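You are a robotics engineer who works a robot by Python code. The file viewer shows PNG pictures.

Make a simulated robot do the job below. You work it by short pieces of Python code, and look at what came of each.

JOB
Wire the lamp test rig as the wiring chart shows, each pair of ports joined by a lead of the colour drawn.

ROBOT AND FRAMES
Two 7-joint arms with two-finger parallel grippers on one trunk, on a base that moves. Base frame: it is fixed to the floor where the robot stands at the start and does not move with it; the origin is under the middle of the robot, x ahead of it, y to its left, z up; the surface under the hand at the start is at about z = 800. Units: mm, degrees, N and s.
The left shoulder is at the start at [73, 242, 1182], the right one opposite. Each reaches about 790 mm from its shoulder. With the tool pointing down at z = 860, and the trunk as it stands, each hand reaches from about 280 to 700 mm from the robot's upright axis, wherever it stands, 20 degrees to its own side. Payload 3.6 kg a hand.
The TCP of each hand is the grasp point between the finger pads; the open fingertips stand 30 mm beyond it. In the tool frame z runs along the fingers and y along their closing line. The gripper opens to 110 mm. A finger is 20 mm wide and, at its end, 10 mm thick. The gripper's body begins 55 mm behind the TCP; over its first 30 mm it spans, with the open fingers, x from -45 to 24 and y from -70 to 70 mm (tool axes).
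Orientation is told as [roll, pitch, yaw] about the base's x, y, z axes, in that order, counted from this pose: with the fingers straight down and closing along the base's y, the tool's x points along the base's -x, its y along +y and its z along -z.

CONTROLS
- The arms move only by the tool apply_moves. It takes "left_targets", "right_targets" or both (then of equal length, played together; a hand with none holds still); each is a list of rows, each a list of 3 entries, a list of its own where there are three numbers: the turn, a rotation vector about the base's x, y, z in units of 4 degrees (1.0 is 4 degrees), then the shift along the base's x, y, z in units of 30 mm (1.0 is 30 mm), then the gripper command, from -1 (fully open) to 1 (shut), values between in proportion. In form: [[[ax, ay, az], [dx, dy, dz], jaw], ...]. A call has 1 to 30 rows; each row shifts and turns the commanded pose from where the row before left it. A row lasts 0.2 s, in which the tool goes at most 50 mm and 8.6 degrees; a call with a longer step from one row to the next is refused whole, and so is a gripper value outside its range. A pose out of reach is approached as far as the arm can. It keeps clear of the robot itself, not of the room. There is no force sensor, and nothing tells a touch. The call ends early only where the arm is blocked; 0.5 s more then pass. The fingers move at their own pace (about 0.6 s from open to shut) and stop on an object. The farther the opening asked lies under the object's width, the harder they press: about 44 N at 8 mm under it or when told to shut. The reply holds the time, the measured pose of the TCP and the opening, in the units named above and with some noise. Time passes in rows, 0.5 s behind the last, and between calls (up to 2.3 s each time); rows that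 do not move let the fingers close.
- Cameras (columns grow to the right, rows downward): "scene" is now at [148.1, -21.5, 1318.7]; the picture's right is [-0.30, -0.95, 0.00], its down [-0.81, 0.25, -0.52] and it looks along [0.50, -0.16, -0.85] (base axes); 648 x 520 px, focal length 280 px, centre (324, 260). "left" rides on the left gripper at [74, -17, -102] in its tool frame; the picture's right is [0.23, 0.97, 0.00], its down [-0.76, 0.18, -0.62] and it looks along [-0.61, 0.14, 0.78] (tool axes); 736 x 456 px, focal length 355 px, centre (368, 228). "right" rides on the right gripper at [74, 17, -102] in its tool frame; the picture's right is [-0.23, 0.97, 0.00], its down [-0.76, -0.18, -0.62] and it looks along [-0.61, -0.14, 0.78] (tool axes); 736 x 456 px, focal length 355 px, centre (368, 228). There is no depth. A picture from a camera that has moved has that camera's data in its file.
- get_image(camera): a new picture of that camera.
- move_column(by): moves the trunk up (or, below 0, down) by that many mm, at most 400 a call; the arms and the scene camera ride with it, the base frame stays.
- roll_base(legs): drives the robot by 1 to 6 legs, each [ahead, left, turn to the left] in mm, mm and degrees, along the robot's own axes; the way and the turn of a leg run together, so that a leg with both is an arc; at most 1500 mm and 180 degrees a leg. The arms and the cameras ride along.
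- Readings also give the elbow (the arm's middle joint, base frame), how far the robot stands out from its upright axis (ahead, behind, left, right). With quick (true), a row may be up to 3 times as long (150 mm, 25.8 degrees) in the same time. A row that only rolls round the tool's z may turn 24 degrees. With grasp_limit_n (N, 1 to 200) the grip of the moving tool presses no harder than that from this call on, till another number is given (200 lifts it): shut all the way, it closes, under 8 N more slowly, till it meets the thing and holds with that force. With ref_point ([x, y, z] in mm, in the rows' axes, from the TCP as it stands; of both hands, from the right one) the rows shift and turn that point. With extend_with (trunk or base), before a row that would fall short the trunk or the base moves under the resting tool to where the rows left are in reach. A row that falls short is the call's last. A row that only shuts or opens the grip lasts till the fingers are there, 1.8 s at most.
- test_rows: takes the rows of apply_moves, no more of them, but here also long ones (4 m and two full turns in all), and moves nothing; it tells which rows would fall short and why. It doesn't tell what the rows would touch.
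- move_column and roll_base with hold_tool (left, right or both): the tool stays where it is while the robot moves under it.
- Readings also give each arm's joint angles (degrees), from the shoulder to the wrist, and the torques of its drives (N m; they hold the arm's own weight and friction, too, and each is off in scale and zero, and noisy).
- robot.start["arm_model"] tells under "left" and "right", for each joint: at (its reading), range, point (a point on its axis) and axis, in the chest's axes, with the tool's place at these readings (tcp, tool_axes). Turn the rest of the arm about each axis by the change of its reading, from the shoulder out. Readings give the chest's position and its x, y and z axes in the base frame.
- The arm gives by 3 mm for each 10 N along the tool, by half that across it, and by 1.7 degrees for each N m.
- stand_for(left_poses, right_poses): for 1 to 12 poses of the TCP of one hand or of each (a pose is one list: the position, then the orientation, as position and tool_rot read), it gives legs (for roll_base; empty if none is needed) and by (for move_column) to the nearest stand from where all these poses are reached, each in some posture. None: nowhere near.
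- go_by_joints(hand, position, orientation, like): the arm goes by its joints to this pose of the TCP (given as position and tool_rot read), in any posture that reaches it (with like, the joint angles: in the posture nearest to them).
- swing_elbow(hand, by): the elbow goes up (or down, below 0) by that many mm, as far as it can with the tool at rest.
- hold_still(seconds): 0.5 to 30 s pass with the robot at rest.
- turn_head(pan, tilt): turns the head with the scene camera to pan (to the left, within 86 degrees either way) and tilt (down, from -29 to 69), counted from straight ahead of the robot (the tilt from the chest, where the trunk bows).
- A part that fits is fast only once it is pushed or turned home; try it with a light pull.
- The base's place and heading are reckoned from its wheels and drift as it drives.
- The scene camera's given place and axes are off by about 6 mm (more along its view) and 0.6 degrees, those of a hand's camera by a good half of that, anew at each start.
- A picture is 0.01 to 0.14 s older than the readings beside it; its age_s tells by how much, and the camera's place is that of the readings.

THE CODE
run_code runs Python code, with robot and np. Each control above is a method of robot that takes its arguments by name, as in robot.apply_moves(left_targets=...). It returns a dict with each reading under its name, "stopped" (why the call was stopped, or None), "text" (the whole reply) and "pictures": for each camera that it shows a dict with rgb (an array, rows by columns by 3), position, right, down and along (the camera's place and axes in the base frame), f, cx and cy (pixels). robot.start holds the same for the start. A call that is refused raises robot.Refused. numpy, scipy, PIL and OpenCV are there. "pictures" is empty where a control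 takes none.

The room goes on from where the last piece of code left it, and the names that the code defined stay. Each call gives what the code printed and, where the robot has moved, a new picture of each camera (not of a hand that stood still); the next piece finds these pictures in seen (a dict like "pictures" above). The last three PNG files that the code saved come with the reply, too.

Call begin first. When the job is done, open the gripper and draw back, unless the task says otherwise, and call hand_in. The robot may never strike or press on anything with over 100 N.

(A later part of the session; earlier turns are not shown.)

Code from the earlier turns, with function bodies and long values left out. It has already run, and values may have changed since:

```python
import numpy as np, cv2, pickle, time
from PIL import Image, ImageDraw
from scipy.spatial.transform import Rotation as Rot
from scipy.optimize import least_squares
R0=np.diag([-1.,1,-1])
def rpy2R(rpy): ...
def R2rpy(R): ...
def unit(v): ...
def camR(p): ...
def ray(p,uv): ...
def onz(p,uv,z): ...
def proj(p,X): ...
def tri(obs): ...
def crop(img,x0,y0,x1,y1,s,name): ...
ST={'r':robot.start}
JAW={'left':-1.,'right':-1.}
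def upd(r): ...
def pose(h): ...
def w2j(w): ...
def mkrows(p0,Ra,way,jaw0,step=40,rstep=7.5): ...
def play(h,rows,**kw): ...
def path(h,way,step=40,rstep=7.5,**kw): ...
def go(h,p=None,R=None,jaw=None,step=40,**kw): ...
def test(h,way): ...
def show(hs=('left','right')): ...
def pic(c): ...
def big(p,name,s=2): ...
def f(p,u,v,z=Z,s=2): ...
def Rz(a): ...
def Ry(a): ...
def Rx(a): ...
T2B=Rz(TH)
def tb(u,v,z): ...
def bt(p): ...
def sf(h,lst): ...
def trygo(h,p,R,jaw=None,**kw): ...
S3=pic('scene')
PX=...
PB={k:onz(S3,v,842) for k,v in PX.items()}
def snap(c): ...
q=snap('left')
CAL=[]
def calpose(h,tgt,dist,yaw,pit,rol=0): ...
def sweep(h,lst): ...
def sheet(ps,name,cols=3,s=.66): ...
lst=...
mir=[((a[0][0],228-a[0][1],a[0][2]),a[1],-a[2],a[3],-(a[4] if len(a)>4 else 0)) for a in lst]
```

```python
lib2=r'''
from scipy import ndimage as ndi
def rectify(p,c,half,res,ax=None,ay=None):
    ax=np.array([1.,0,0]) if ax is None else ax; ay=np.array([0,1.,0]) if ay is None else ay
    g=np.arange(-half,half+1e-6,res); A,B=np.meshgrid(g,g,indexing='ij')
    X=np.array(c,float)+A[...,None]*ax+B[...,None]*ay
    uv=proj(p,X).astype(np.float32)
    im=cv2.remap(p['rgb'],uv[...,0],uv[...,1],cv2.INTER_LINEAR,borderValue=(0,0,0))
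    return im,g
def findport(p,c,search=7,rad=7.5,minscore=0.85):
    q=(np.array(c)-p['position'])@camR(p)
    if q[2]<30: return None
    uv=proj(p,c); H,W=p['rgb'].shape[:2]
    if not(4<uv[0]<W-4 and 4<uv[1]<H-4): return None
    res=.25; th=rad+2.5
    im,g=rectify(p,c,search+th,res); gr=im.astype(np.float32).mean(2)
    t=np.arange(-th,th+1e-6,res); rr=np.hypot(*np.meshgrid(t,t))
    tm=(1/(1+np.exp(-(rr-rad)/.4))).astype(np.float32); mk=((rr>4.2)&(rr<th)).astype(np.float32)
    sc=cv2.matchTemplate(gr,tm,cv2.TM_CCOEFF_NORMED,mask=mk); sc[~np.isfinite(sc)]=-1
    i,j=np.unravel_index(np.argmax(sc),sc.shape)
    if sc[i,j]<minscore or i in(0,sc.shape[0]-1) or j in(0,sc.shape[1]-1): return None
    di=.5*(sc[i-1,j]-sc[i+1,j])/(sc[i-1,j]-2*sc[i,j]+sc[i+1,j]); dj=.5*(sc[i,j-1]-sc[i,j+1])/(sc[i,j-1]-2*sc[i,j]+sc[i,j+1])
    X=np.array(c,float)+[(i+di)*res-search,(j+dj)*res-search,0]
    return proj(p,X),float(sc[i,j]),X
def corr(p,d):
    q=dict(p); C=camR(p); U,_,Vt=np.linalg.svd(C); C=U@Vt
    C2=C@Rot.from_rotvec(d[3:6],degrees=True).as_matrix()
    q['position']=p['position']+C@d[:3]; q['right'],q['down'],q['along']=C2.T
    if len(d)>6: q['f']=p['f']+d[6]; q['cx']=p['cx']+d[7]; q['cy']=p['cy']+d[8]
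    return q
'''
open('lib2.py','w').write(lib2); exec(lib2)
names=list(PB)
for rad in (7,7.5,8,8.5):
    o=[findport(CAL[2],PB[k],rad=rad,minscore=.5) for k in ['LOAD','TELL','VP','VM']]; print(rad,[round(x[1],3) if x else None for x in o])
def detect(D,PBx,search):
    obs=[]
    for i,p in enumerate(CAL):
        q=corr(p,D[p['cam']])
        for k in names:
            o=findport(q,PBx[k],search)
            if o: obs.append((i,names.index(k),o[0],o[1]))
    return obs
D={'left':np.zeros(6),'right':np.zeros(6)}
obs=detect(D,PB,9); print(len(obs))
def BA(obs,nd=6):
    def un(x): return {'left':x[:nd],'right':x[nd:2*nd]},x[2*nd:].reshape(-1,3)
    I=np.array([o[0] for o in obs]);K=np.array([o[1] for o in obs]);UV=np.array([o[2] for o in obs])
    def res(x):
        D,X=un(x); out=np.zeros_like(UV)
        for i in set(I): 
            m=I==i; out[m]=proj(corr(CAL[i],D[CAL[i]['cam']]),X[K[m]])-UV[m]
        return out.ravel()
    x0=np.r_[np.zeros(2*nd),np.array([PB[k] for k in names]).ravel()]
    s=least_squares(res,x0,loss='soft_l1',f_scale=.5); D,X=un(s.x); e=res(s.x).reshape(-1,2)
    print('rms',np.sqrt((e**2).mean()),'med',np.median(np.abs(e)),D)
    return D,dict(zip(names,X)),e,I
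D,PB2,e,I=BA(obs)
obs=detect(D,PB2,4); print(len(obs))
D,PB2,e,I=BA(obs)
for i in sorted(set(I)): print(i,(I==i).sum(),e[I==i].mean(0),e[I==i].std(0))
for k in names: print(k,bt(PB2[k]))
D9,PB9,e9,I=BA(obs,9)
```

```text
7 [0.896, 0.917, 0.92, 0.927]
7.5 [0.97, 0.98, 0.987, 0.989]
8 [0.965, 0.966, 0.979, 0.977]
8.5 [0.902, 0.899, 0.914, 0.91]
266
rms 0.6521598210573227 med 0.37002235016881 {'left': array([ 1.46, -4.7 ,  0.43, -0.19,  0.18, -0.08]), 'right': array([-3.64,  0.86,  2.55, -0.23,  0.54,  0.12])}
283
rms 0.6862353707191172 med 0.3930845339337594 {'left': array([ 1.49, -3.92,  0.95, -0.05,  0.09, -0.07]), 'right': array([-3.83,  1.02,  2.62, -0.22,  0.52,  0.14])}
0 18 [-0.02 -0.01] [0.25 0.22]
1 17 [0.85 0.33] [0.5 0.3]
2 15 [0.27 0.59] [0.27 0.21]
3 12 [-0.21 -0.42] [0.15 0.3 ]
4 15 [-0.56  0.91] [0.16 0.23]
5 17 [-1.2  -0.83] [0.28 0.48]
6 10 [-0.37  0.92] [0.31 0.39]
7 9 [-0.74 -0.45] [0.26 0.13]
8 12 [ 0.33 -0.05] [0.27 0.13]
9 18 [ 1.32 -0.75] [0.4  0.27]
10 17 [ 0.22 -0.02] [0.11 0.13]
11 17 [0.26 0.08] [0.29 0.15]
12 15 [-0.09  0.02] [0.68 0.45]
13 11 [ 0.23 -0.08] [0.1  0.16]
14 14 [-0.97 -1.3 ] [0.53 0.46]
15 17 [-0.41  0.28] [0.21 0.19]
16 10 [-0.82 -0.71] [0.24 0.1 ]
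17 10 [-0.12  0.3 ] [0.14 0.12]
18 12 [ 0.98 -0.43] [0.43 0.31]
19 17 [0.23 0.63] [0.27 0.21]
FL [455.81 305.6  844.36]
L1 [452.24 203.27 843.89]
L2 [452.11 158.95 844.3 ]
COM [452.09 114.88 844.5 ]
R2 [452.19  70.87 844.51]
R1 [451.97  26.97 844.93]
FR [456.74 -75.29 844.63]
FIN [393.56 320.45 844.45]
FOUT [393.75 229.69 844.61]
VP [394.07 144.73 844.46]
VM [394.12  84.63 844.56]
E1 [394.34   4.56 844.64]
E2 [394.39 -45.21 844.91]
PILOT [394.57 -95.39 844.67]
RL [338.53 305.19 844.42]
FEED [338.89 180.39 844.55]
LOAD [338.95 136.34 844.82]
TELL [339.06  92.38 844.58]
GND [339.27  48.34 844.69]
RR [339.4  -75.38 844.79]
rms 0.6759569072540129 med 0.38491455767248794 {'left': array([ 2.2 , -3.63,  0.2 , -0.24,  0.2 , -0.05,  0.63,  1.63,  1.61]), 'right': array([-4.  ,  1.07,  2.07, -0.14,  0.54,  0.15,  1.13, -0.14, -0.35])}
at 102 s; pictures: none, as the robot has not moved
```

```python
RIG=dict(FL=(62,190),L1=(58,88),L2=(58,44),COM=(58,0),R2=(58,-44),R1=(58,-88),FR=(62,-190),FIN=(0,205),FOUT=(0,115),VP=(0,30),VM=(0,-30),E1=(0,-110),E2=(0,-160),PILOT=(0,-210),RL=(-55,190),FEED=(-55,66),LOAD=(-55,22),TELL=(-55,-22),GND=(-55,-66),RR=(-55,-190))
M=np.array([[*RIG[k],0] for k in names],float); X=np.array([PB2[k] for k in names])
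Rk,_=Rot.align_vectors(X-X.mean(0),M-M.mean(0)); t=X.mean(0)-Rk.apply(M.mean(0))
print(Rk.as_euler('xyz',degrees=True),t,np.abs(Rk.apply(M)+t-X).max(0))
XM=Rk.apply(M)+t
K=np.array([o[1] for o in obs]);UV=np.array([o[2] for o in obs])
for i in sorted(set(I)):
    m=I==i; q=corr(CAL[i],D[CAL[i]['cam']])
    s=least_squares(lambda d:(proj(corr(q,d),XM[K[m]])-UV[m]).ravel(),np.zeros(6),loss='soft_l1',f_scale=.3)
    q2=corr(q,s.x)
    dR=camR(q2)@camR(q).T
    tcp2=q2['position']+dR@(CAL[i]['tp']-q['position'])
    print(i,'rms %.2f'%s.fun.std(),'dtcp',bt(tcp2-CAL[i]['tp']),'drot',bt(Rot.from_matrix(dR).as_rotvec(degrees=True)))
for k in range(4):
    q=snap('left'); print(q['position'],q['along']*100,q['age_s'])
for k in range(4):
    r=upd(robot.hold_still(seconds=.5)); q=snap('left'); print(r['left_position'],r['left_tool_rot'],q['position'],q['along']*100)
```

```text
[ -0.06   0.1  -12.26] [409.54  27.49 844.56] [0.44 0.65 0.47]
0 rms 0.20 dtcp [ 0.14  0.8  -1.48] drot [-0.18 -0.09 -0.05]
1 rms 0.07 dtcp [ 0.99  1.72 -1.43] drot [-0.3   0.1  -0.09]
2 rms 0.13 dtcp [0.11 1.02 0.25] drot [-0.26 -0.08 -0.04]
3 rms 0.05 dtcp [ 0.54  0.38 -0.49] drot [-0.17  0.15 -0.04]
4 rms 0.08 dtcp [ 0.3  -0.27  0.18] drot [-0.16  0.12 -0.  ]
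5 rms 0.06 dtcp [-0.91  0.72 -0.7 ] drot [-0.09  0.16 -0.03]
6 rms 0.09 dtcp [ 0.55 -0.45 -0.01] drot [-0.18  0.07  0.06]
7 rms 0.07 dtcp [ 0.06  0.21 -0.55] drot [-0.28 -0.06 -0.12]
8 rms 0.05 dtcp [ 1.01  0.81 -0.38] drot [-0.19  0.33 -0.01]
9 rms 0.06 dtcp [-0.27  2.27 -0.93] drot [-0.41  0.18  0.01]
10 rms 0.08 dtcp [ 0.16  1.87 -0.03] drot [-0.32  0.02 -0.06]
11 rms 0.07 dtcp [ 0.58  1.34 -0.73] drot [-0.27  0.13 -0.  ]
12 rms 0.26 dtcp [-0.19  0.49  0.57] drot [-0.16  0.03 -0.07]
13 rms 0.05 dtcp [0.43 0.88 0.38] drot [-0.23  0.22 -0.09]
14 rms 0.05 dtcp [ 0.24 -1.09  0.56] drot [-0.22  0.08  0.06]
15 rms 0.05 dtcp [ 0.26 -0.6   1.24] drot [-0.11 -0.03 -0.01]
16 rms 0.07 dtcp [ 0.7  -0.14 -0.17] drot [-0.14  0.24 -0.08]
17 rms 0.08 dtcp [0.32 0.45 0.24] drot [-0.14  0.09 -0.1 ]
18 rms 0.07 dtcp [-0.3   1.39  0.59] drot [-0.22  0.12  0.02]
19 rms 0.05 dtcp [ 1.15  1.01 -0.74] drot [-0.23  0.28  0.01]
[ 366.2  390.9 1250.3] [ 58.77 -20.67 -78.22] 0.1
[ 366.2  390.9 1250.3] [ 58.77 -20.67 -78.22] 0.1
[ 366.2  390.9 1250.3] [ 58.77 -20.67 -78.22] 0.1
[ 366.2  390.9 1250.3] [ 58.77 -20.67 -78.22] 0.1
[438.4, 365.9, 1147.8] [0.0, 0.1, -32.5] [ 366.5  390.8 1250.3] [ 58.78 -20.67 -78.22]
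[438.4, 365.9, 1147.8] [0.0, 0.1, -32.5] [ 366.4  390.8 1250.3] [ 58.77 -20.67 -78.22]
[438.3, 365.9, 1147.8] [0.0, 0.1, -32.5] [ 366.3  390.8 1250.3] [ 58.77 -20.66 -78.22]
[438.3, 365.9, 1147.9] [0.0, 0.1, -32.5] [ 366.3  390.8 1250.3] [ 58.78 -20.67 -78.22]
at 104 s; pictures: scene
```

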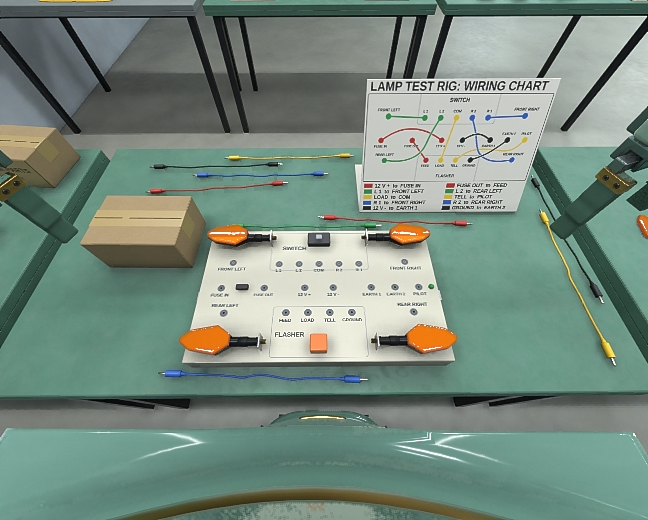

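```python
PN=[]
for i in sorted(set(I)):
    m=I==i; q=corr(CAL[i],D[CAL[i]['cam']])
    q=dict(q); Rm=Rk.as_matrix(); q['position']=Rm.T@(q['position']-t); q['right'],q['down'],q['along']=(Rm.T@camR(q)).T
    s=least_squares(lambda d:(proj(corr(q,d),M[K[m]])-UV[m]).ravel(),np.zeros(6),loss='soft_l1',f_scale=.2)
    PN.append(corr(q,s.x))
def res(x):
    Dd={'left':x[:6],'right':x[6:12]}; Rm=Rot.from_euler('xyz',x[12:15],degrees=True).as_matrix(); tt=x[15:18]; out=[]
    for p,w in zip(CAL,PN):
        q=corr(p,Dd[p['cam']]); dR=Rm@camR(w)@camR(q).T
        tcp2=Rm@w['position']+tt+dR@(p['tp']-q['position'])
        out+=[*((tcp2-p['tp'])/.7),*(Rot.from_matrix(dR).as_rotvec(degrees=True)/.08)]
    return np.array(out)
s=least_squares(res,np.r_[D['left'],D['right'],0,0,-12.26,t]); print(s.x, s.fun.reshape(-1,6).std(0)*[.7,.7,.7,.08,.08,.08])
print(np.sqrt(np.diag(np.linalg.inv(s.jac.T@s.jac))))
DC={'left':s.x[:6].copy(),'right':s.x[6:12].copy(),'scene':np.zeros(6)}; RW0=Rot.from_euler('xyz',s.x[12:15],degrees=True).as_matrix(); TW0=s.x[15:18].copy()
# nominal mounts
MOUNT={}
for h in('left','right'):
    ps=[p for p in CAL if p['cam']==h]
    tm=np.mean([p['tR'].T@(p['position']-p['tp']) for p in ps],0); Rm=Rot.from_matrix([p['tR'].T@camR(p) for p in ps]).mean().as_matrix()
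    MOUNT[h]=(tm,Rm); print(h,tm,Rm.T, 'true',tm+Rm@DC[h][:3])
# panel map
res_=.5; gx=np.arange(-150,150,res_); gy=np.arange(-250,250,res_); GX,GY=np.meshgrid(gx,gy,indexing='ij'); G=np.stack([GX,GY,GX*0],-1)
stack=[]
for w in PN:
    uv=proj(w,G).astype(np.float32); im=cv2.remap(w['rgb'],uv[...,0],uv[...,1],cv2.INTER_CUBIC).astype(np.float32)
    dist=np.linalg.norm(G-w['position'],axis=-1); dep=(G-w['position'])@w['along']
    ok=(uv[...,0]>2)&(uv[...,0]<733)&(uv[...,1]>2)&(uv[...,1]<453)&(dep>20)
    g=im.mean(2); bg=cv2.morphologyEx(g,cv2.MORPH_CLOSE,np.ones((41,41),np.uint8))
    ok&=cv2.erode((bg>110).astype(np.uint8),np.ones((9,9),np.uint8))>0
    ok&=(dep/355*dist/w['position'][2]<1.3)
    n=g/np.maximum(bg,1); n[~ok]=np.nan; stack.append(n)
import warnings; warnings.simplefilter('ignore')
TEX=np.nanmedian(stack,0)
Image.fromarray(np.nan_to_num(TEX[::-1,::-1]*255).clip(0,255).astype(np.uint8)).save('a.png')
```

```text
[  2.28  -3.46   0.92  -0.03  -0.1   -0.03  -3.25   1.67   1.99  -0.16   0.38   0.22   0.07   0.04 -12.37 409.52  27.38 845.28] [0.44 0.72 0.55 0.06 0.1  0.05]
[0.35 0.45 0.41 0.04 0.05 0.04 0.35 0.45 0.42 0.04 0.05 0.04 0.03 0.03 0.05 0.29 0.3  0.49]
left [  74.19  -16.91 -101.83] [[ 0.23  0.97 -0.  ]
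 [-0.76  0.18 -0.62]
 [-0.61  0.14  0.78]] true [ 76.78 -15.18 -98.96]
right [  73.96   18.42 -101.95] [[-0.23  0.97  0.  ]
 [-0.76 -0.18 -0.62]
 [-0.61 -0.14  0.78]] true [  72.22   14.67 -101.44]
at 104 s; pictures: a.png
```

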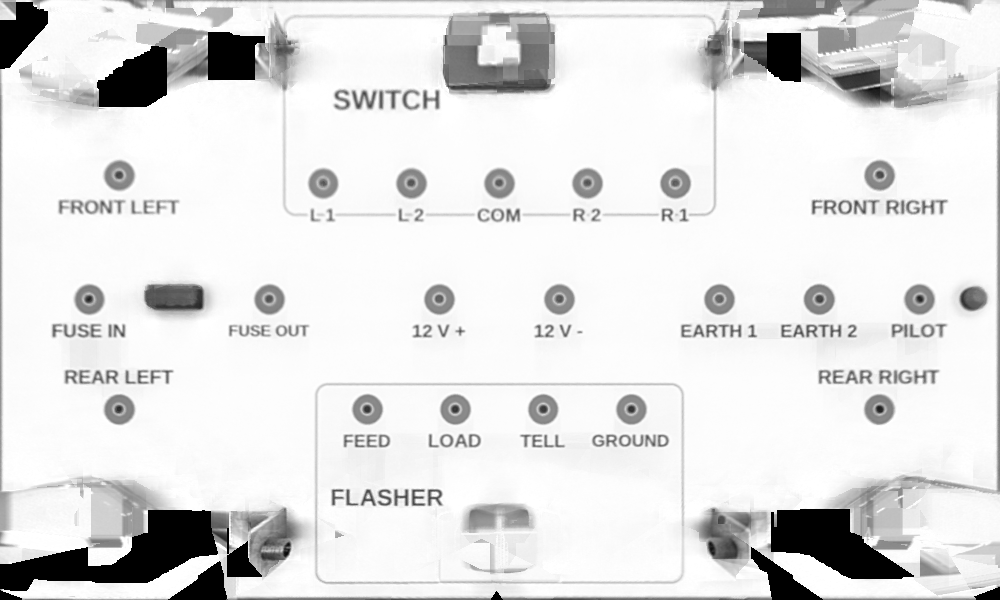

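```python
pickle.dump(dict(DC=DC,MOUNT=MOUNT,RW0=RW0,TW0=TW0,TEX=TEX,RIG=RIG),open('cal.pkl','wb'))
lib3=r'''
WF={'R':RW0.copy(),'t':TW0.copy()}
def b2w(p): return WF['R'].T@(np.array(p,float)-WF['t'])
def w2b(p): return WF['R']@np.array(p,float)+WF['t']
def port(k): return np.array([*RIG[k],0.])
def pose(h):
    r=ST['r']; return b2w(r[h+'_position']),WF['R'].T@rpy2R(r[h+'_tool_rot'])
def torows(rows): return [[list(map(float,WF['R']@np.array(a))),list(map(float,WF['R']@np.array(b))),j] for a,b,j in rows]
def ori(yaw,pit=0,rol=0): return Rz(yaw)@Ry(pit)@Rx(rol)@R0
def test(h,way,step=100,rstep=25):
    p,R=pose(h); rows,j=mkrows(p,R,way,JAW[h],step,rstep)
    if len(rows)>30: rows,j=mkrows(p,R,way,JAW[h],4000,170)
    return robot.test_rows(**{h+'_targets':torows(rows)})['text']
class Halt(Exception): pass
def path(h,way,step=40,rstep=7.5,check=True,**kw):
    if check:
        t=test(h,way)
        if 'fall short' in t: raise Halt(t)
    p,R=pose(h); rows,j=mkrows(p,R,way,JAW[h],step,rstep)
    r=play(h,torows(rows),**kw)
    if r['stopped']: raise Halt(r['stopped'])
    return r
def go(h,p=None,R=None,jaw=None,step=40,**kw): return path(h,[(p,R,jaw)],step,**kw)
def both(wl,wr,step=30,rstep=6):
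    rl,jl=mkrows(*pose('left'),wl,JAW['left'],step,rstep); rr,jr=mkrows(*pose('right'),wr,JAW['right'],step,rstep)
    n=max(len(rl),len(rr))
    def res(rows,n):
        out=[];m=len(rows); C=np.vstack([np.zeros(6),np.cumsum([r[0]+r[1] for r in rows],0)])
        Ci=np.stack([np.interp(np.linspace(0,m,n+1),np.arange(m+1),C[:,k]) for k in range(6)],1); d=np.diff(Ci,axis=0)
        return [[list(d[i,:3]),list(d[i,3:]),rows[min(m-1,int(i*m/n))][2]] for i in range(n)]
    rl=torows(res(rl,n));rr=torows(res(rr,n))
    for i in range(0,n,30):
        t=robot.test_rows(left_targets=rl[i:i+30],right_targets=rr[i:i+30])['text']
        if 'fall short' in t: raise Halt(t)
        r=upd(robot.apply_moves(left_targets=rl[i:i+30],right_targets=rr[i:i+30]))
        if r['stopped']: raise Halt(r['stopped'])
    JAW['left'],JAW['right']=jl,jr
    return r
def grip(h,w=None,**kw):
    j=1. if w is None else w2j(w)
    r=upd(robot.apply_moves(**{h+'_targets':[[[0,0,0],[0,0,0],j]]},**kw)); JAW[h]=j
    return r[h+'_width']
def wait(s=.5): return upd(robot.hold_still(seconds=s))
def show(hs=('left','right')):
    r=ST['r']
    if isinstance(hs,str): hs=[hs]
    for h in hs:
        p,R=pose(h); print(h,p.round(1),R2rpy(R).round(1),'w',r[h+'_width'],'q',np.round(r[h+'_joint angles']).astype(int).tolist(),'elb',b2w(r[h+'_elbow']).round())
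    x,y,a=r['robot x, y, heading']
    print('t',r['time'],'base',b2w([x,y,0])[:2].round(),round(a-Rot.from_matrix(WF['R']).as_euler('xyz',degrees=True)[2],1),'chest z',r['chest position'][2])
def tow(p,c):
    p=dict(p); p['cam']=c
    C=camR(p); U,_,Vt=np.linalg.svd(C); C=WF['R'].T@U@Vt
    p['position']=b2w(p['position']); p['right'],p['down'],p['along']=C.T
    if c in MOUNT:
        tm,Rm=MOUNT[c]; p['tR']=C@Rm.T; p['tp']=p['position']-p['tR']@tm
    return corr(p,DC[c])
def cam(c): return tow(robot.get_image(camera=c)['pictures'][c],c)
def moved(p,dR,dt):
    q=dict(p); q['position']=dR@p['position']+dt; q['right'],q['down'],q['along']=(dR@camR(p)).T
    if 'tp' in p: q['tp']=dR@p['tp']+dt; q['tR']=dR@p['tR']
    return q
def intool(p,ref=None):
    ref=p if ref is None else ref
    return moved(p,ref['tR'].T,-ref['tR'].T@ref['tp'])
# ---- panel localisation
TX=np.nan_to_num(TEX,nan=1.).astype(np.float32)
FEAT=[(x,y) for x,y in RIG.values()]
for x,ys in [(46,(210,190,170,-165,-190,-210)),(42,(88,44,0,-44,-88)),(-16,(213,197,125,105,30,-30,-100,-120,-150,-170,-210)),(-39,(205,190,172,-170,-190,-210)),(-71,(66,22,-22,-56,-76)),(99,(73,56,39)),(-99,(75,56,38)),(45,(104,-104)),(-46,(88,-88))]:
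    FEAT+=[(x,y) for y in ys]
USED=set()
def match(p,c,search,half=9.,minscore=.8):
    c=np.array([c[0],c[1],0.]); d=c-p['position']; dep=d@p['along']
    if dep<30: return None
    uv=proj(p,c); H,W=p['rgb'].shape[:2]
    if not(6<uv[0]<W-6 and 6<uv[1]<H-6): return None
    pix=dep/p['f']; e=np.hypot(*d[:2]); sn=-d[2]/np.linalg.norm(d)
    if pix/sn>2.3: return None
    im,g=rectify(p,c,search+half,.5); gr=im.astype(np.float32).mean(2)
    i0=int(round((c[0]+150)*2));j0=int(round((c[1]+250)*2));n=int(half*2)
    tm=TX[i0-n-6:i0+n+7,j0-n-6:j0+n+7]
    sg=np.sqrt(max(0,(pix/np.sqrt(sn))**2-.5))*1.1
    if sg>.3: tm=cv2.GaussianBlur(tm,(0,0),sg)
    tm=np.ascontiguousarray(tm[6:-6,6:-6])
    sc=cv2.matchTemplate(gr,tm,cv2.TM_CCOEFF_NORMED)
    i,j=np.unravel_index(np.argmax(sc),sc.shape)
    if sc[i,j]<minscore or i in(0,sc.shape[0]-1) or j in(0,sc.shape[1]-1): return None
    di=.5*(sc[i-1,j]-sc[i+1,j])/(sc[i-1,j]-2*sc[i,j]+sc[i+1,j]); dj=.5*(sc[i,j-1]-sc[i,j+1])/(sc[i,j-1]-2*sc[i,j]+sc[i,j+1])
    return c,proj(p,c+[(i+di)*.5-search,(j+dj)*.5-search,0]),sc[i,j]
def loc(p,search=5,sp=2.,sr=.2,verbose=True,minscore=.8):
    ctr=p.get('tp',p['position']); q=p; x=np.zeros(6)
    def mk(x):
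        dR=Rot.from_rotvec(x[3:],degrees=True).as_matrix(); return moved(p,dR,ctr+x[:3]-dR@ctr)
    for it,sr_ in enumerate((search,2.5)):
        o=[match(q,c,sr_,minscore=minscore) for c in FEAT]; o=[a for a in o if a]
        if len(o)<2:
            if verbose: print('loc: too few',len(o))
            q=dict(p); q['n']=0; q['dx']=np.zeros(6); q['sd']=np.array([sp]*3); return q
        X=np.array([a[0] for a in o]);U=np.array([a[1] for a in o])
        f=lambda x:np.r_[(proj(mk(x),X)-U).ravel()/.2,x[:3]/sp,x[3:]/sr]
        s=least_squares(f,x,loss='soft_l1',f_scale=1.5*(3 if it==0 else 1)); x=s.x; q=mk(x)
    q['n']=len(o); q['dx']=x; q['sd']=np.sqrt(np.diag(np.linalg.inv(s.jac.T@s.jac)))[:3]
    if verbose: print('loc',p['cam'],'n',len(o),'med px %.2f'%(np.median(np.abs(s.fun[:-6]))*.2),'d',x,'sd',q['sd'])
    return q
def relocate(p,q):
    dR=camR(q)@camR(p).T; yaw=Rot.from_matrix(dR).as_euler('xyz',degrees=True)[2]; dR=Rz(yaw)
    c=p.get('tp',p['position']); c2=q.get('tp',q['position']); dt=c2-dR@c; dt[2]=0
    WF['R']=WF['R']@dR.T; WF['t']=WF['t']-WF['R']@dt
def sheet(ps,name,cols=3,s=.66):
    ims=[cv2.resize(p['rgb'] if isinstance(p,dict) else p,None,fx=s,fy=s,interpolation=cv2.INTER_AREA if s<1 else cv2.INTER_CUBIC) for p in ps]
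    H=max(i.shape[0] for i in ims);W=max(i.shape[1] for i in ims)
    ims=[np.pad(i,((0,H-i.shape[0]),(0,W-i.shape[1]),(0,0))) for i in ims]
    cols=min(cols,len(ims))
    while len(ims)%cols: ims.append(ims[0]*0)
    Image.fromarray(np.vstack([np.hstack(ims[i:i+cols]) for i in range(0,len(ims),cols)])).save(name)
def topview(p,c,half,z,res=.25,grid=10):
    im,g=rectify(p,[c[0],c[1],z],half,res); im=np.ascontiguousarray(im[::-1,::-1])
    for k in range(2):
        for v in np.arange(np.ceil((c[k]-half)/grid)*grid,c[k]+half,grid):
            i=int(round((c[k]+half-v)/res))
            if k==0: cv2.line(im,(0,i),(8,i),(255,255,255)); cv2.putText(im,'%d'%v,(10,i+4),0,.35,(255,255,255))
            else: cv2.line(im,(i,0),(i,8),(255,255,255)); cv2.putText(im,'%d'%v,(i-10,20),0,.35,(255,255,255))
    return im
# ---- arm model
AM=robot.start['arm_model']
class Arm:
    def __init__(s,h):
        m=AM[h]; s.h=h; s.at=np.array(m['at']); s.lo,s.hi=np.array(m['range']).T; s.P=np.array(m['point']); s.A=np.array([unit(a) for a in m['axis']])
        s.tcp=np.array(m['tcp']); U,_,Vt=np.linalg.svd(np.array(m['tool_axes']).T); s.Rt=U@Vt
        s.K=[np.array([[0,-a[2],a[1]],[a[2],0,-a[0]],[-a[1],a[0],0]]) for a in s.A]; s.K2=[k@k for k in s.K]
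    def fk(s,q):
        R=np.eye(3);t=np.zeros(3);Ps=np.zeros((7,3));As=np.zeros((7,3)); d=np.radians(q-s.at)
        for i in range(7):
            Ps[i]=R@s.P[i]+t;As[i]=R@s.A[i]
            R=R@(np.eye(3)+np.sin(d[i])*s.K[i]+(1-np.cos(d[i]))*s.K2[i]); t=Ps[i]-R@s.P[i]
        return R@s.tcp+t,R@s.Rt,Ps,As
    def ik(s,p,R,q0,margin=3,n=60):
        q=np.array(q0,float); lo,hi=s.lo+margin,s.hi-margin; q=np.clip(q,lo,hi)
        for it in range(n):
            pp,RR,Ps,As=s.fk(q); e=np.r_[p-pp,cv2.Rodrigues(R@RR.T)[0].ravel()*200]
            er=np.linalg.norm(e)
            if er<.5: return q,er
            J=np.vstack([np.cross(As,pp-Ps).T,As.T*200])
            for _ in range(2):
                dq=np.degrees(J.T@np.linalg.solve(J@J.T+(4+er*.15)**2*np.eye(6),e))
                bad=((q<=lo)&(dq<0))|((q>=hi)&(dq>0))
                if not bad.any(): break
                J[:,bad]=0
            q=np.clip(q+dq*min(1,25/np.abs(dq).max()),lo,hi)
        return q,er
ARM={h:Arm(h) for h in('left','right')}
def chest():
    r=ST['r']; return b2w(r['chest position']),WF['R'].T@np.array(r['chest axes']).T
def jq(h): return np.array(ST['r'][h+'_joint angles'])
'''
open('lib3.py','w').write(lib3); exec(lib3)
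show()
for h in ARM:
    c,C=chest(); p,R,Ps,As=ARM[h].fk(jq(h)); print(c+C@p,R2rpy(C@R),c+C@Ps[3])
for c in('left','right'): q=loc(cam(c))
S=cam('scene'); q=loc(S,search=9,sp=8,sr=1)
ZT=-41
print(onz(q,(160,374),ZT+6),onz(q,(368,379),ZT+6))
```

```text
left [-44.6 337.2 302.2] [ -0.1   0.  -20.1] w 110.2 q [94, 78, -67, 127, 154, -136, 83] elb [-240.  534.  401.]
right [ -45.1 -333.8  306.5] [ 0.2  0.3 20.1] w 109.9 q [108, 74, -83, 127, 152, -130, 80] elb [-231. -543.  422.]
t 104.2 base [-390.  -11.] -1.0 chest z 1243.0
[-45.83 338.68 303.35] [ -0.09  -0.02 -20.08] [-238.74  534.93  402.87]
[ -46.11 -332.26  307.12] [ 0.08  0.23 20.14] [-233.01 -540.23  424.56]
loc left n 36 med px 0.03 d [-0.31  0.43  0.49  0.07  0.07  0.05] sd [0.44 0.23 0.43]
loc right n 34 med px 0.02 d [-0.19  0.1   0.97 -0.06  0.11  0.02] sd [0.5  0.24 0.48]
loc scene n 19 med px 0.05 d [ 2.89 -2.32 -0.98  0.05  0.33  0.28] sd [4.42 2.32 1.88]
[-163.57  300.83  -35.  ] [-175.03  -93.18  -35.  ]
at 104 s; pictures: none, as the robot has not moved
```

```python
r=upd(robot.roll_base(legs=[[-80,0,1]])); show()
p=cam('left'); q=loc(p,search=12,sp=10,sr=1); relocate(p,q)
V=[]
for pp,R in [([-150,275,45],ori(-20,25)),([-163,275,45],ori(-90,30))]:
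    go('left',np.array(pp)+[0,0,30],R); go('left',pp,R); wait(); V.append(cam('left')); show('left')
Image.fromarray(np.hstack([topview(v,(-163,275),50,-35,.15) for v in V])).save('a.png')
```

```text
left [-129.   343.1  302.6] [ -0.1   0.  -19.3] w 110.2 q [94, 78, -67, 127, 154, -136, 83] elb [-325.  536.  402.]
right [-119.1 -329.2  306.5] [ 0.   0.2 20.8] w 109.9 q [108, 74, -83, 126, 152, -130, 81] elb [-305. -538.  425.]
t 105.8 base [-470.   -5.] 0.4 chest z 1241.9
loc left n 32 med px 0.03 d [-0.23  0.1   0.31  0.07 -0.01 -0.13] sd [0.57 0.24 0.47]
left [-147.8  276.8   46.7] [ -0.2  24.7 -20.1] w 110.2 q [62, 54, -81, 112, 123, -124, 81] elb [-244.  472.  285.]
t 108.9 base [-471.   -4.] 0.2 chest z 1242.5
left [-163.   275.6   43.8] [ -0.2  30.  -89.7] w 110.2 q [66, 49, -96, 127, 107, -141, 47] elb [-224.  457.  279.]
t 112.4 base [-471.   -4.] 0.2 chest z 1242.5
at 112 s; pictures: scene, right, left, a.png
```

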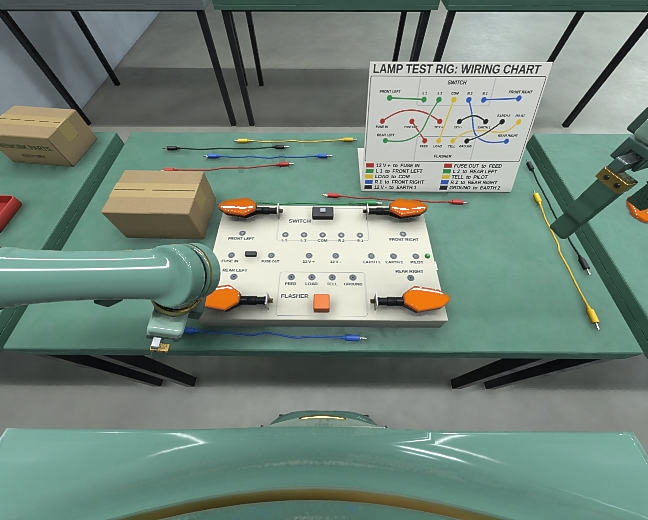

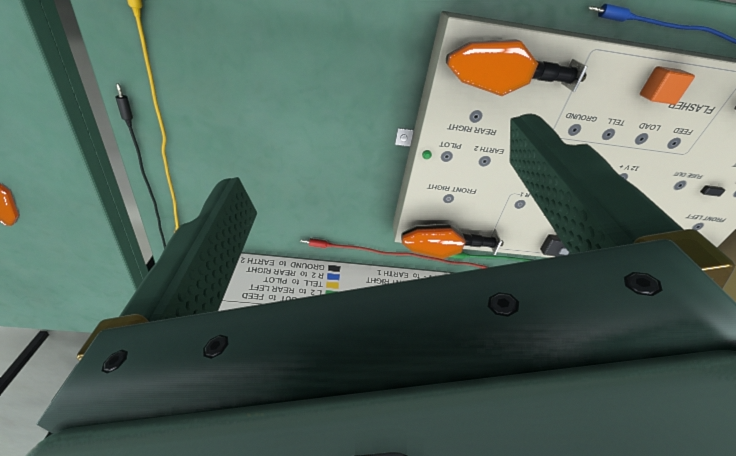

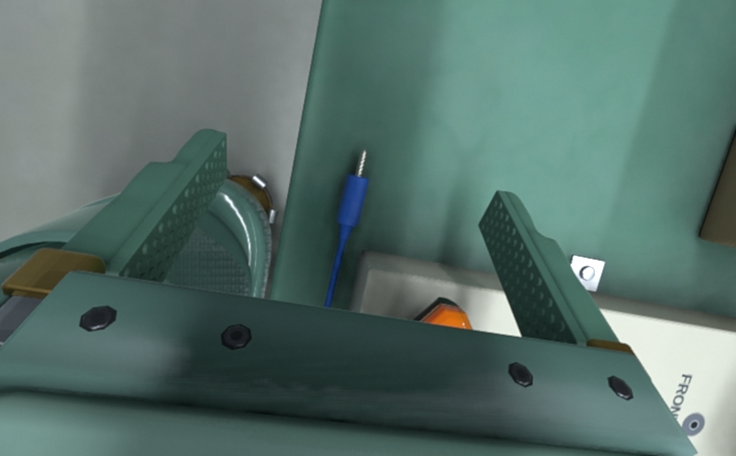

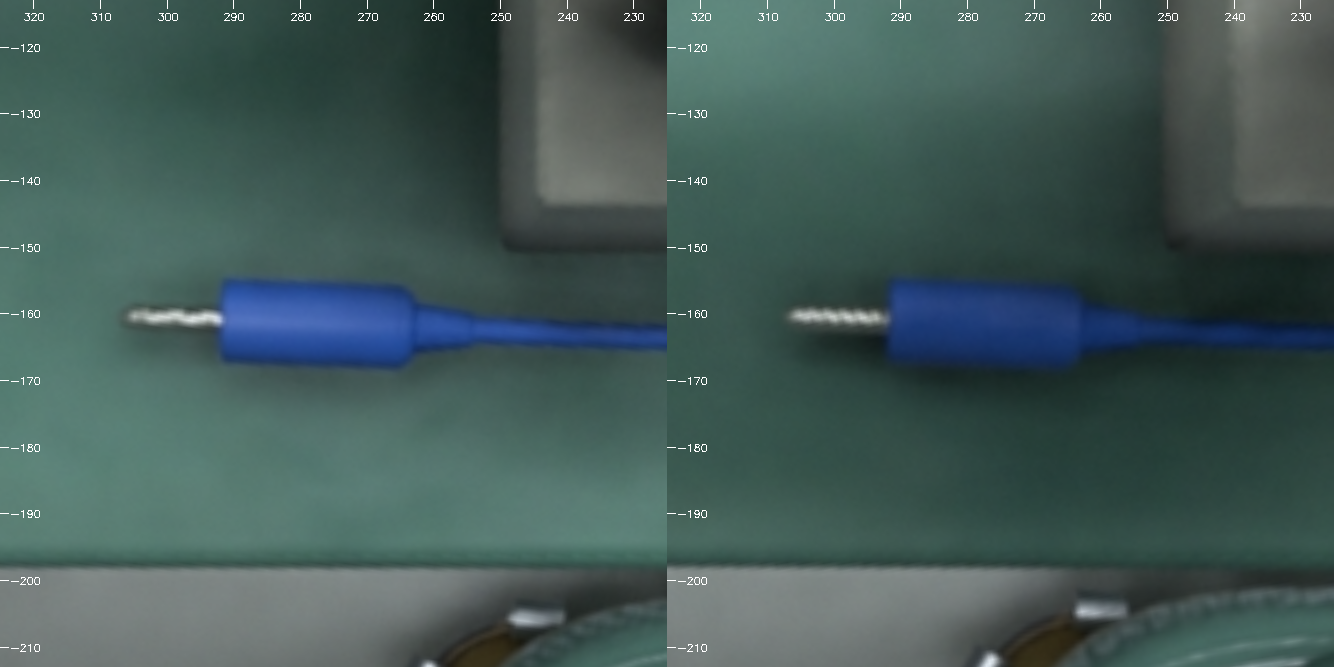

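```python
go('left',[-150,275,160],ori(-60,10),jaw=w2j(12))
go('left',[-60,130,200],ori(0,0))
go('right',[-60,-120,230],ori(80,-35)); wait()
G1=cam('right'); tp,tR=pose('left'); g=moved(G1,tR.T,-tR.T@tp)
def planeview(g,c,half,res,ax,ay,grid=20):
    im,gg=rectify(g,c,half,res,np.array(ax,float),np.array(ay,float)); im=np.ascontiguousarray(im)
    for k,a in enumerate((ax,ay)):
        c0=np.dot(c,a)
        for v in np.arange(np.ceil((c0-half)/grid)*grid,c0+half,grid):
            i=int(round((v-c0+half)/res))
            if k==0: cv2.line(im,(0,i),(8,i),(255,255,0)); cv2.putText(im,'%d'%v,(10,i+4),0,.35,(255,255,0))
            else: cv2.line(im,(i,0),(i,8),(255,255,0)); cv2.putText(im,'%d'%v,(i-10,20),0,.35,(255,255,0))
    return im
print(g['position'])
a=planeview(g,[20,-17,-90],150,.45,[0,0,1],[1,0,0])
go('left',[-60,130,200],ori(-90,0)); wait()
G2=cam('right'); tp,tR=pose('left'); g2=moved(G2,tR.T,-tR.T@tp); print(g2['position'])
b=planeview(g2,[-10,0,-90],150,.45,[0,0,1],[0,1,0])
Image.fromarray(np.hstack([a,b])).save('a.png'); show()
```

```text
[  36.02 -361.47  -75.34]
[-363.52  -36.89  -70.46]
left [-60.  130.7 202. ] [ -0.3   0.1 -90.2] w 12.0 q [80, 36, -72, 115, 129, -130, 33] elb [-157.  397.  329.]
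right [ -62.5 -121.6  230.2] [ -0.2 -35.   79.9] w 109.9 q [74, 53, -65, 124, 113, -81, 10] elb [-216. -476.  326.]
t 123.0 base [-471.   -4.] 0.2 chest z 1240.7
at 123 s; pictures: scene, right, left, a.png
```

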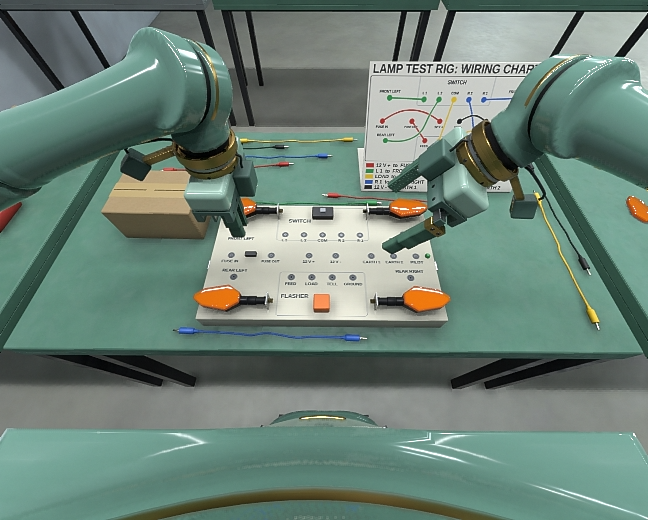

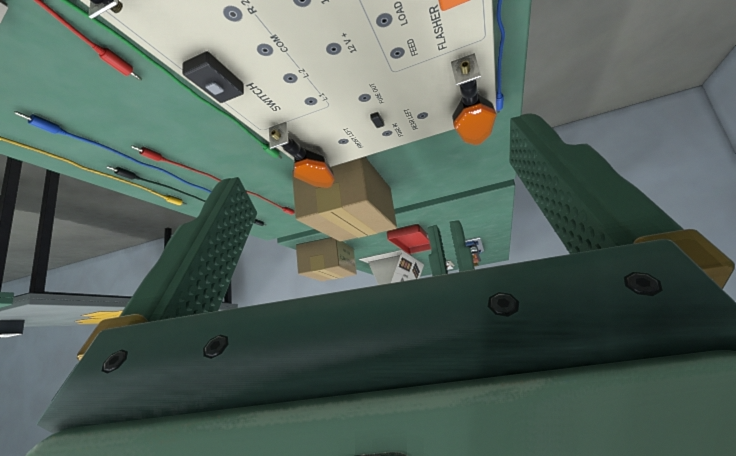

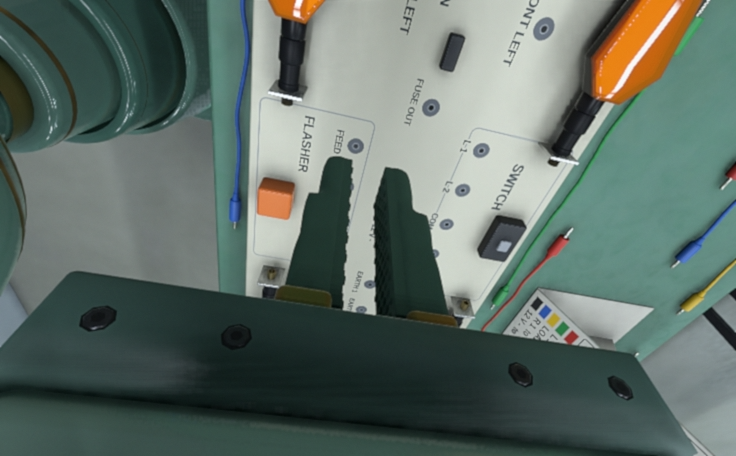

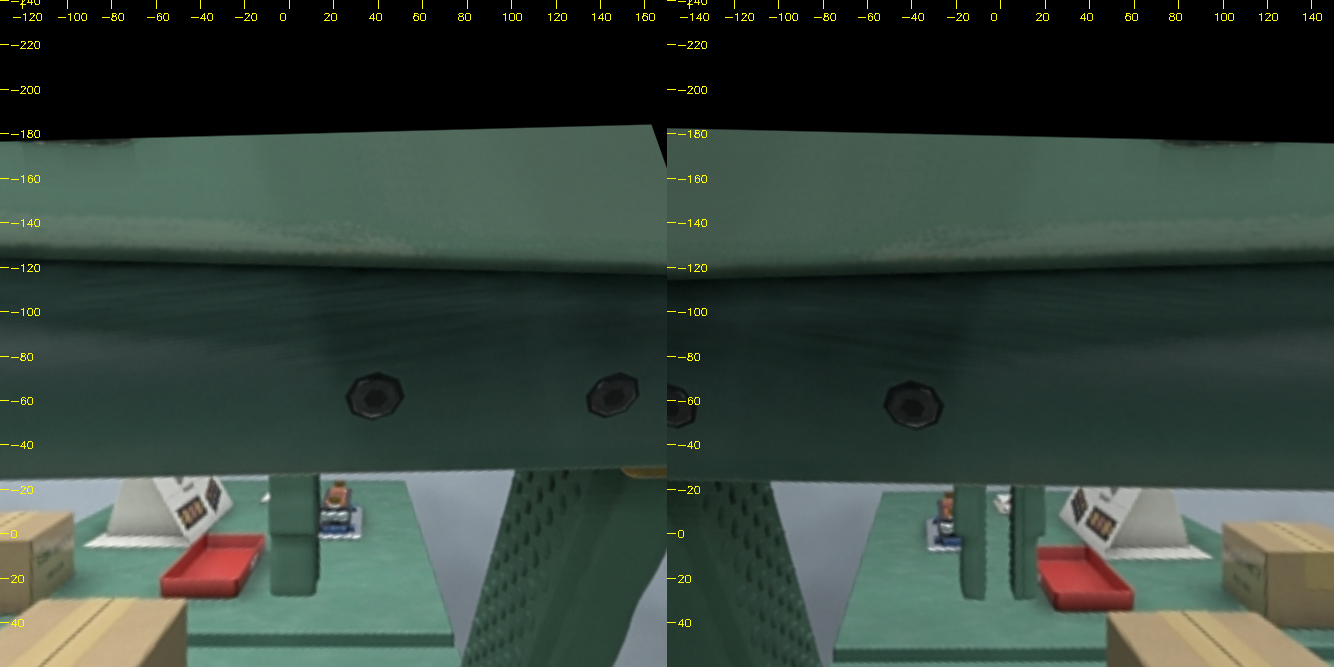

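```python
go('right',[-60,-90,340],ori(80,-72)); wait()
G2=cam('right'); tp,tR=pose('left'); g2=moved(G2,tR.T,-tR.T@tp); print(g2['position'])
b=planeview(g2,[-10,0,-110],150,.45,[0,0,1],[0,1,0])
go('left',[-60,130,200],ori(0,0)); wait()
G1=cam('right'); tp,tR=pose('left'); g=moved(G1,tR.T,-tR.T@tp);print(g['position'])
a=planeview(g,[10,-17,-110],150,.45,[0,0,1],[1,0,0])
Image.fromarray(np.hstack([a,b])).save('a.png'); show()
```

```text
[-332.88  -31.74 -101.48]
[  33.44 -331.92 -106.2 ]
left [-60.  130.2 198.1] [0.2 0.2 0.1] w 12.0 q [93, 38, -88, 115, 124, -112, 114] elb [-154.  406.  381.]
right [-58.9 -88.4 341.1] [  0.1 -71.9  80.2] w 109.9 q [60, 55, -46, 125, 121, -52, -12] elb [-246. -490.  296.]
t 128.5 base [-471.   -4.] 0.2 chest z 1241.2
at 128 s; pictures: scene, right, left, a.png
```

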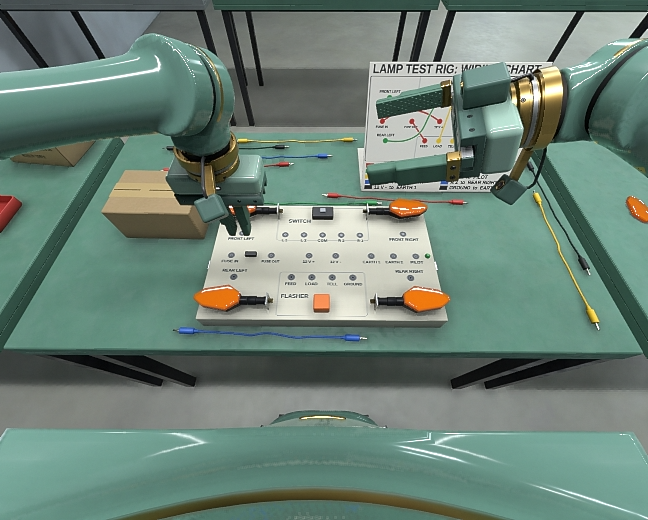

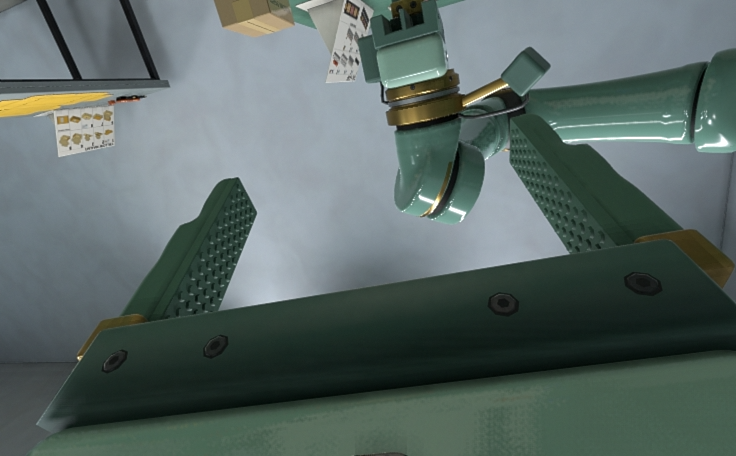

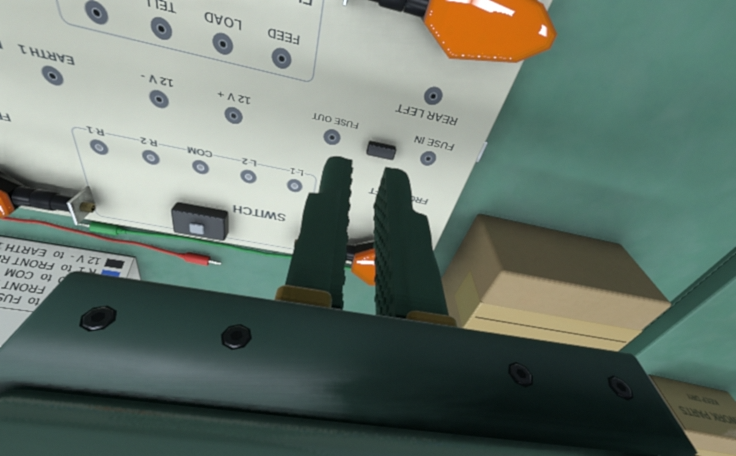

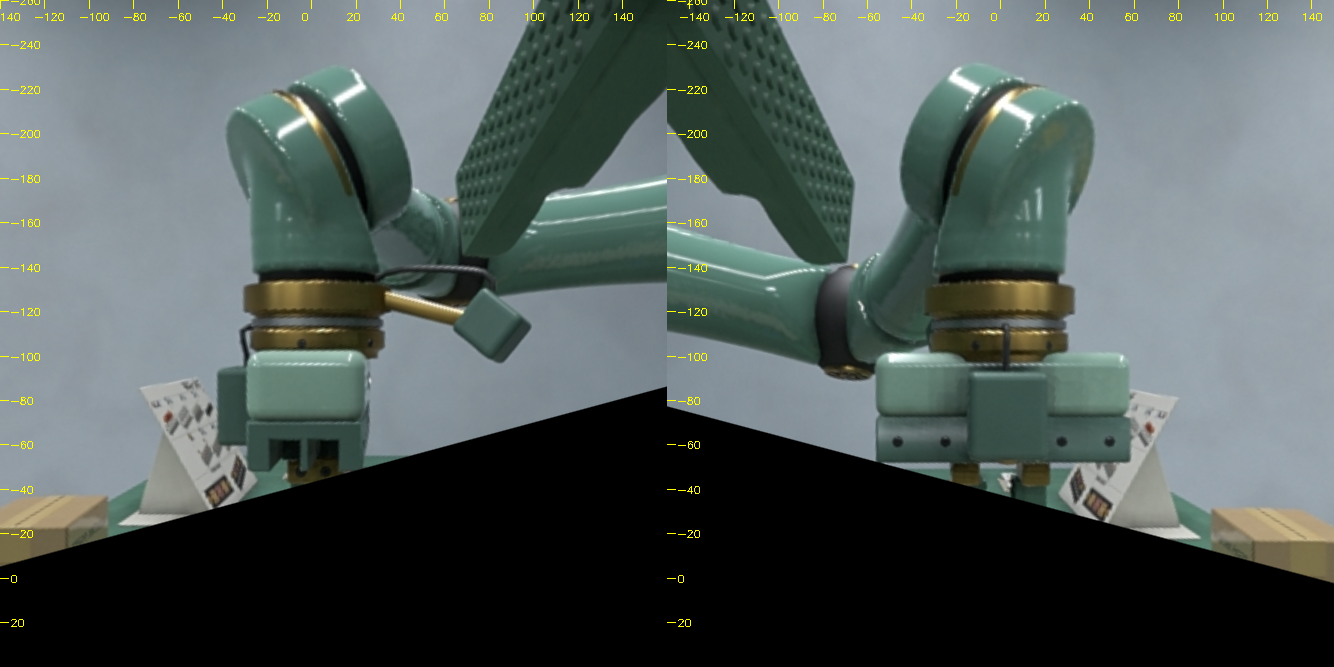

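```python
lib4=r'''
ZT=-41.
OBS=dict(table=(-198,510,-640,645,-80,ZT),rig=(-150,150,-250,250,ZT,0),
 lampRL=(-148,-92,165,255,0,46),stemRL=(-132,-108,100,165,0,40),lampRR=(-148,-92,-255,-165,0,46),stemRR=(-132,-108,-165,-100,0,40),
 lampFL=(95,151,165,255,0,46),stemFL=(111,135,100,165,0,40),lampFR=(95,151,-255,-165,0,46),stemFR=(111,135,-165,-100,0,40),
 switch=(105,142,-27,27,0,24),flasher=(-135,-104,-16,16,0,30),fuse=(-6,6,148,175,0,10),led=(-6,6,-243,-231,0,9),
 box=(135,290,295,510,ZT,65),tableL=(-198,510,675,2000,-80,-5),tableR=(-198,510,-2000,-675,-80,-5),boxL=(320,500,690,950,-5,120))
for k in range(6):
    OBS['chart%d'%k]=(228+k*25,435 if k<2 else 400,-530,-105,ZT,ZT+25+(k+1)*43)
def drawbox(im,p,b,s,col=(255,0,255)):
    c=np.array([[b[i],b[2+j],b[4+k]] for i in(0,1) for j in(0,1) for k in(0,1)],float)
    if ((c-p['position'])@p['along']).min()<20: return
    u=(proj(p,c)+.5)*s
    for a in range(8):
        for m in(1,2,4):
            if not a&m: cv2.line(im,tuple(u[a].astype(int).tolist()),tuple(u[a|m].astype(int).tolist()),col,1,cv2.LINE_AA)
def boxpts(x0,x1,y0,y1,z0,z1,d=8):
    g=[np.linspace(a,b,max(2,int(np.ceil(abs(b-a)/d))+1)) for a,b in((x0,x1),(y0,y1),(z0,z1))]
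    X=np.stack(np.meshgrid(*g,indexing='ij'),-1); m=np.ones(X.shape[:3],bool); m[1:-1,1:-1,1:-1]=False
    return X[m]
def cylpts(r,z0,z1):
    return np.array([[r*np.cos(a),r*np.sin(a),z] for a in np.linspace(0,6.283,20) for z in np.arange(z0,z1+1,12)])
_GB={}
def gparts(h,w):
    if h not in _GB:
        s=-1 if h=='left' else 1; tm,Rm=MOUNT[h]
        _GB[h]=dict(body=np.vstack([boxpts(-24,24,-57,57,-100,-55),boxpts(-45,-24,-18,18,-95,-60)]),wrist=np.vstack([cylpts(35,-140,-100),cylpts(46,-232,-150)]),cam=boxpts(-14,14,-14,14,-28,0)@Rm.T+tm)
    d=dict(_GB[h]); a=w/2
    d['finger']=np.vstack([boxpts(-10,10,s*a,s*(a+10),2,30,5) for s in(1,-1)]+[boxpts(-11,11,s*a,s*(a+16),-55,2,8) for s in(1,-1)])
    return d
def sdbox(X,b):
    lo=np.array(b[0::2],float);hi=np.array(b[1::2],float); q=np.maximum(lo-X,X-hi)
    return np.linalg.norm(np.maximum(q,0),axis=-1)+np.minimum(q.max(-1),0)
def allobs(skip=()):
    o=dict(OBS)
    for k in USED:
        x,y=RIG[k]; o['plug'+k]=(x-6,x+6,y-6,y+6,0,42)
    return {k:v for k,v in o.items() if k not in skip}
def clear(h,p,R,w,skip=(),n=3):
    out=[]
    for nm,P in gparts(h,w).items():
        X=P@R.T+p
        c=X.mean(0); rad=np.linalg.norm(X-c,axis=1).max()
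        for k,b in allobs(skip).items():
            if sdbox(c,b)-rad<60: out.append((round(float(sdbox(X,b).min()),1),nm,k))
    return sorted(out)[:n] or [(60.,'','')]
def pathclear(h,way,skip=()):
    p,R=pose(h); w=ST['r'][h+'_width']; worst=(99,)
    for a in way:
        p1=p if a[0] is None else np.array(a[0],float); R1=R if a[1] is None else a[1]
        w1=w if len(a)<3 or a[2] is None else (1-a[2])*55
        rv=Rot.from_matrix(R1@R.T).as_rotvec(); n=max(1,int(max(np.linalg.norm(p1-p)/15,np.linalg.norm(rv)/.1)))
        for t in np.linspace(0,1,n+1)[1:]:
            worst=min(worst,clear(h,p+(p1-p)*t,Rot.from_rotvec(rv*t).as_matrix()@R,max(w,w1),skip)[0])
        p,R,w=p1,R1,w1
    return worst
def safe(h,way,mind=8,skip=(),**kw):
    c=pathclear(h,way,skip)
    if c[0]<mind: raise Halt('clearance %s'%(c,))
    return path(h,way,**kw)
'''
open('lib4.py','w').write(lib4); exec(lib4)
ims=[]
for p in [PN[5],PN[15],PN[3],loc(cam('scene'),search=9,sp=8,sr=1)]:
    im=np.ascontiguousarray(p['rgb'].copy())
    for k,b in OBS.items(): drawbox(im,p,b,1)
    ims.append(im)
sheet(ims,'a.png',2,1)
```

```text
loc scene n 3 med px 0.02 d [ 0.73  0.03 -2.13 -0.03  0.03 -0.06] sd [6.3  6.27 6.34]
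at 128 s; pictures: a.png
```

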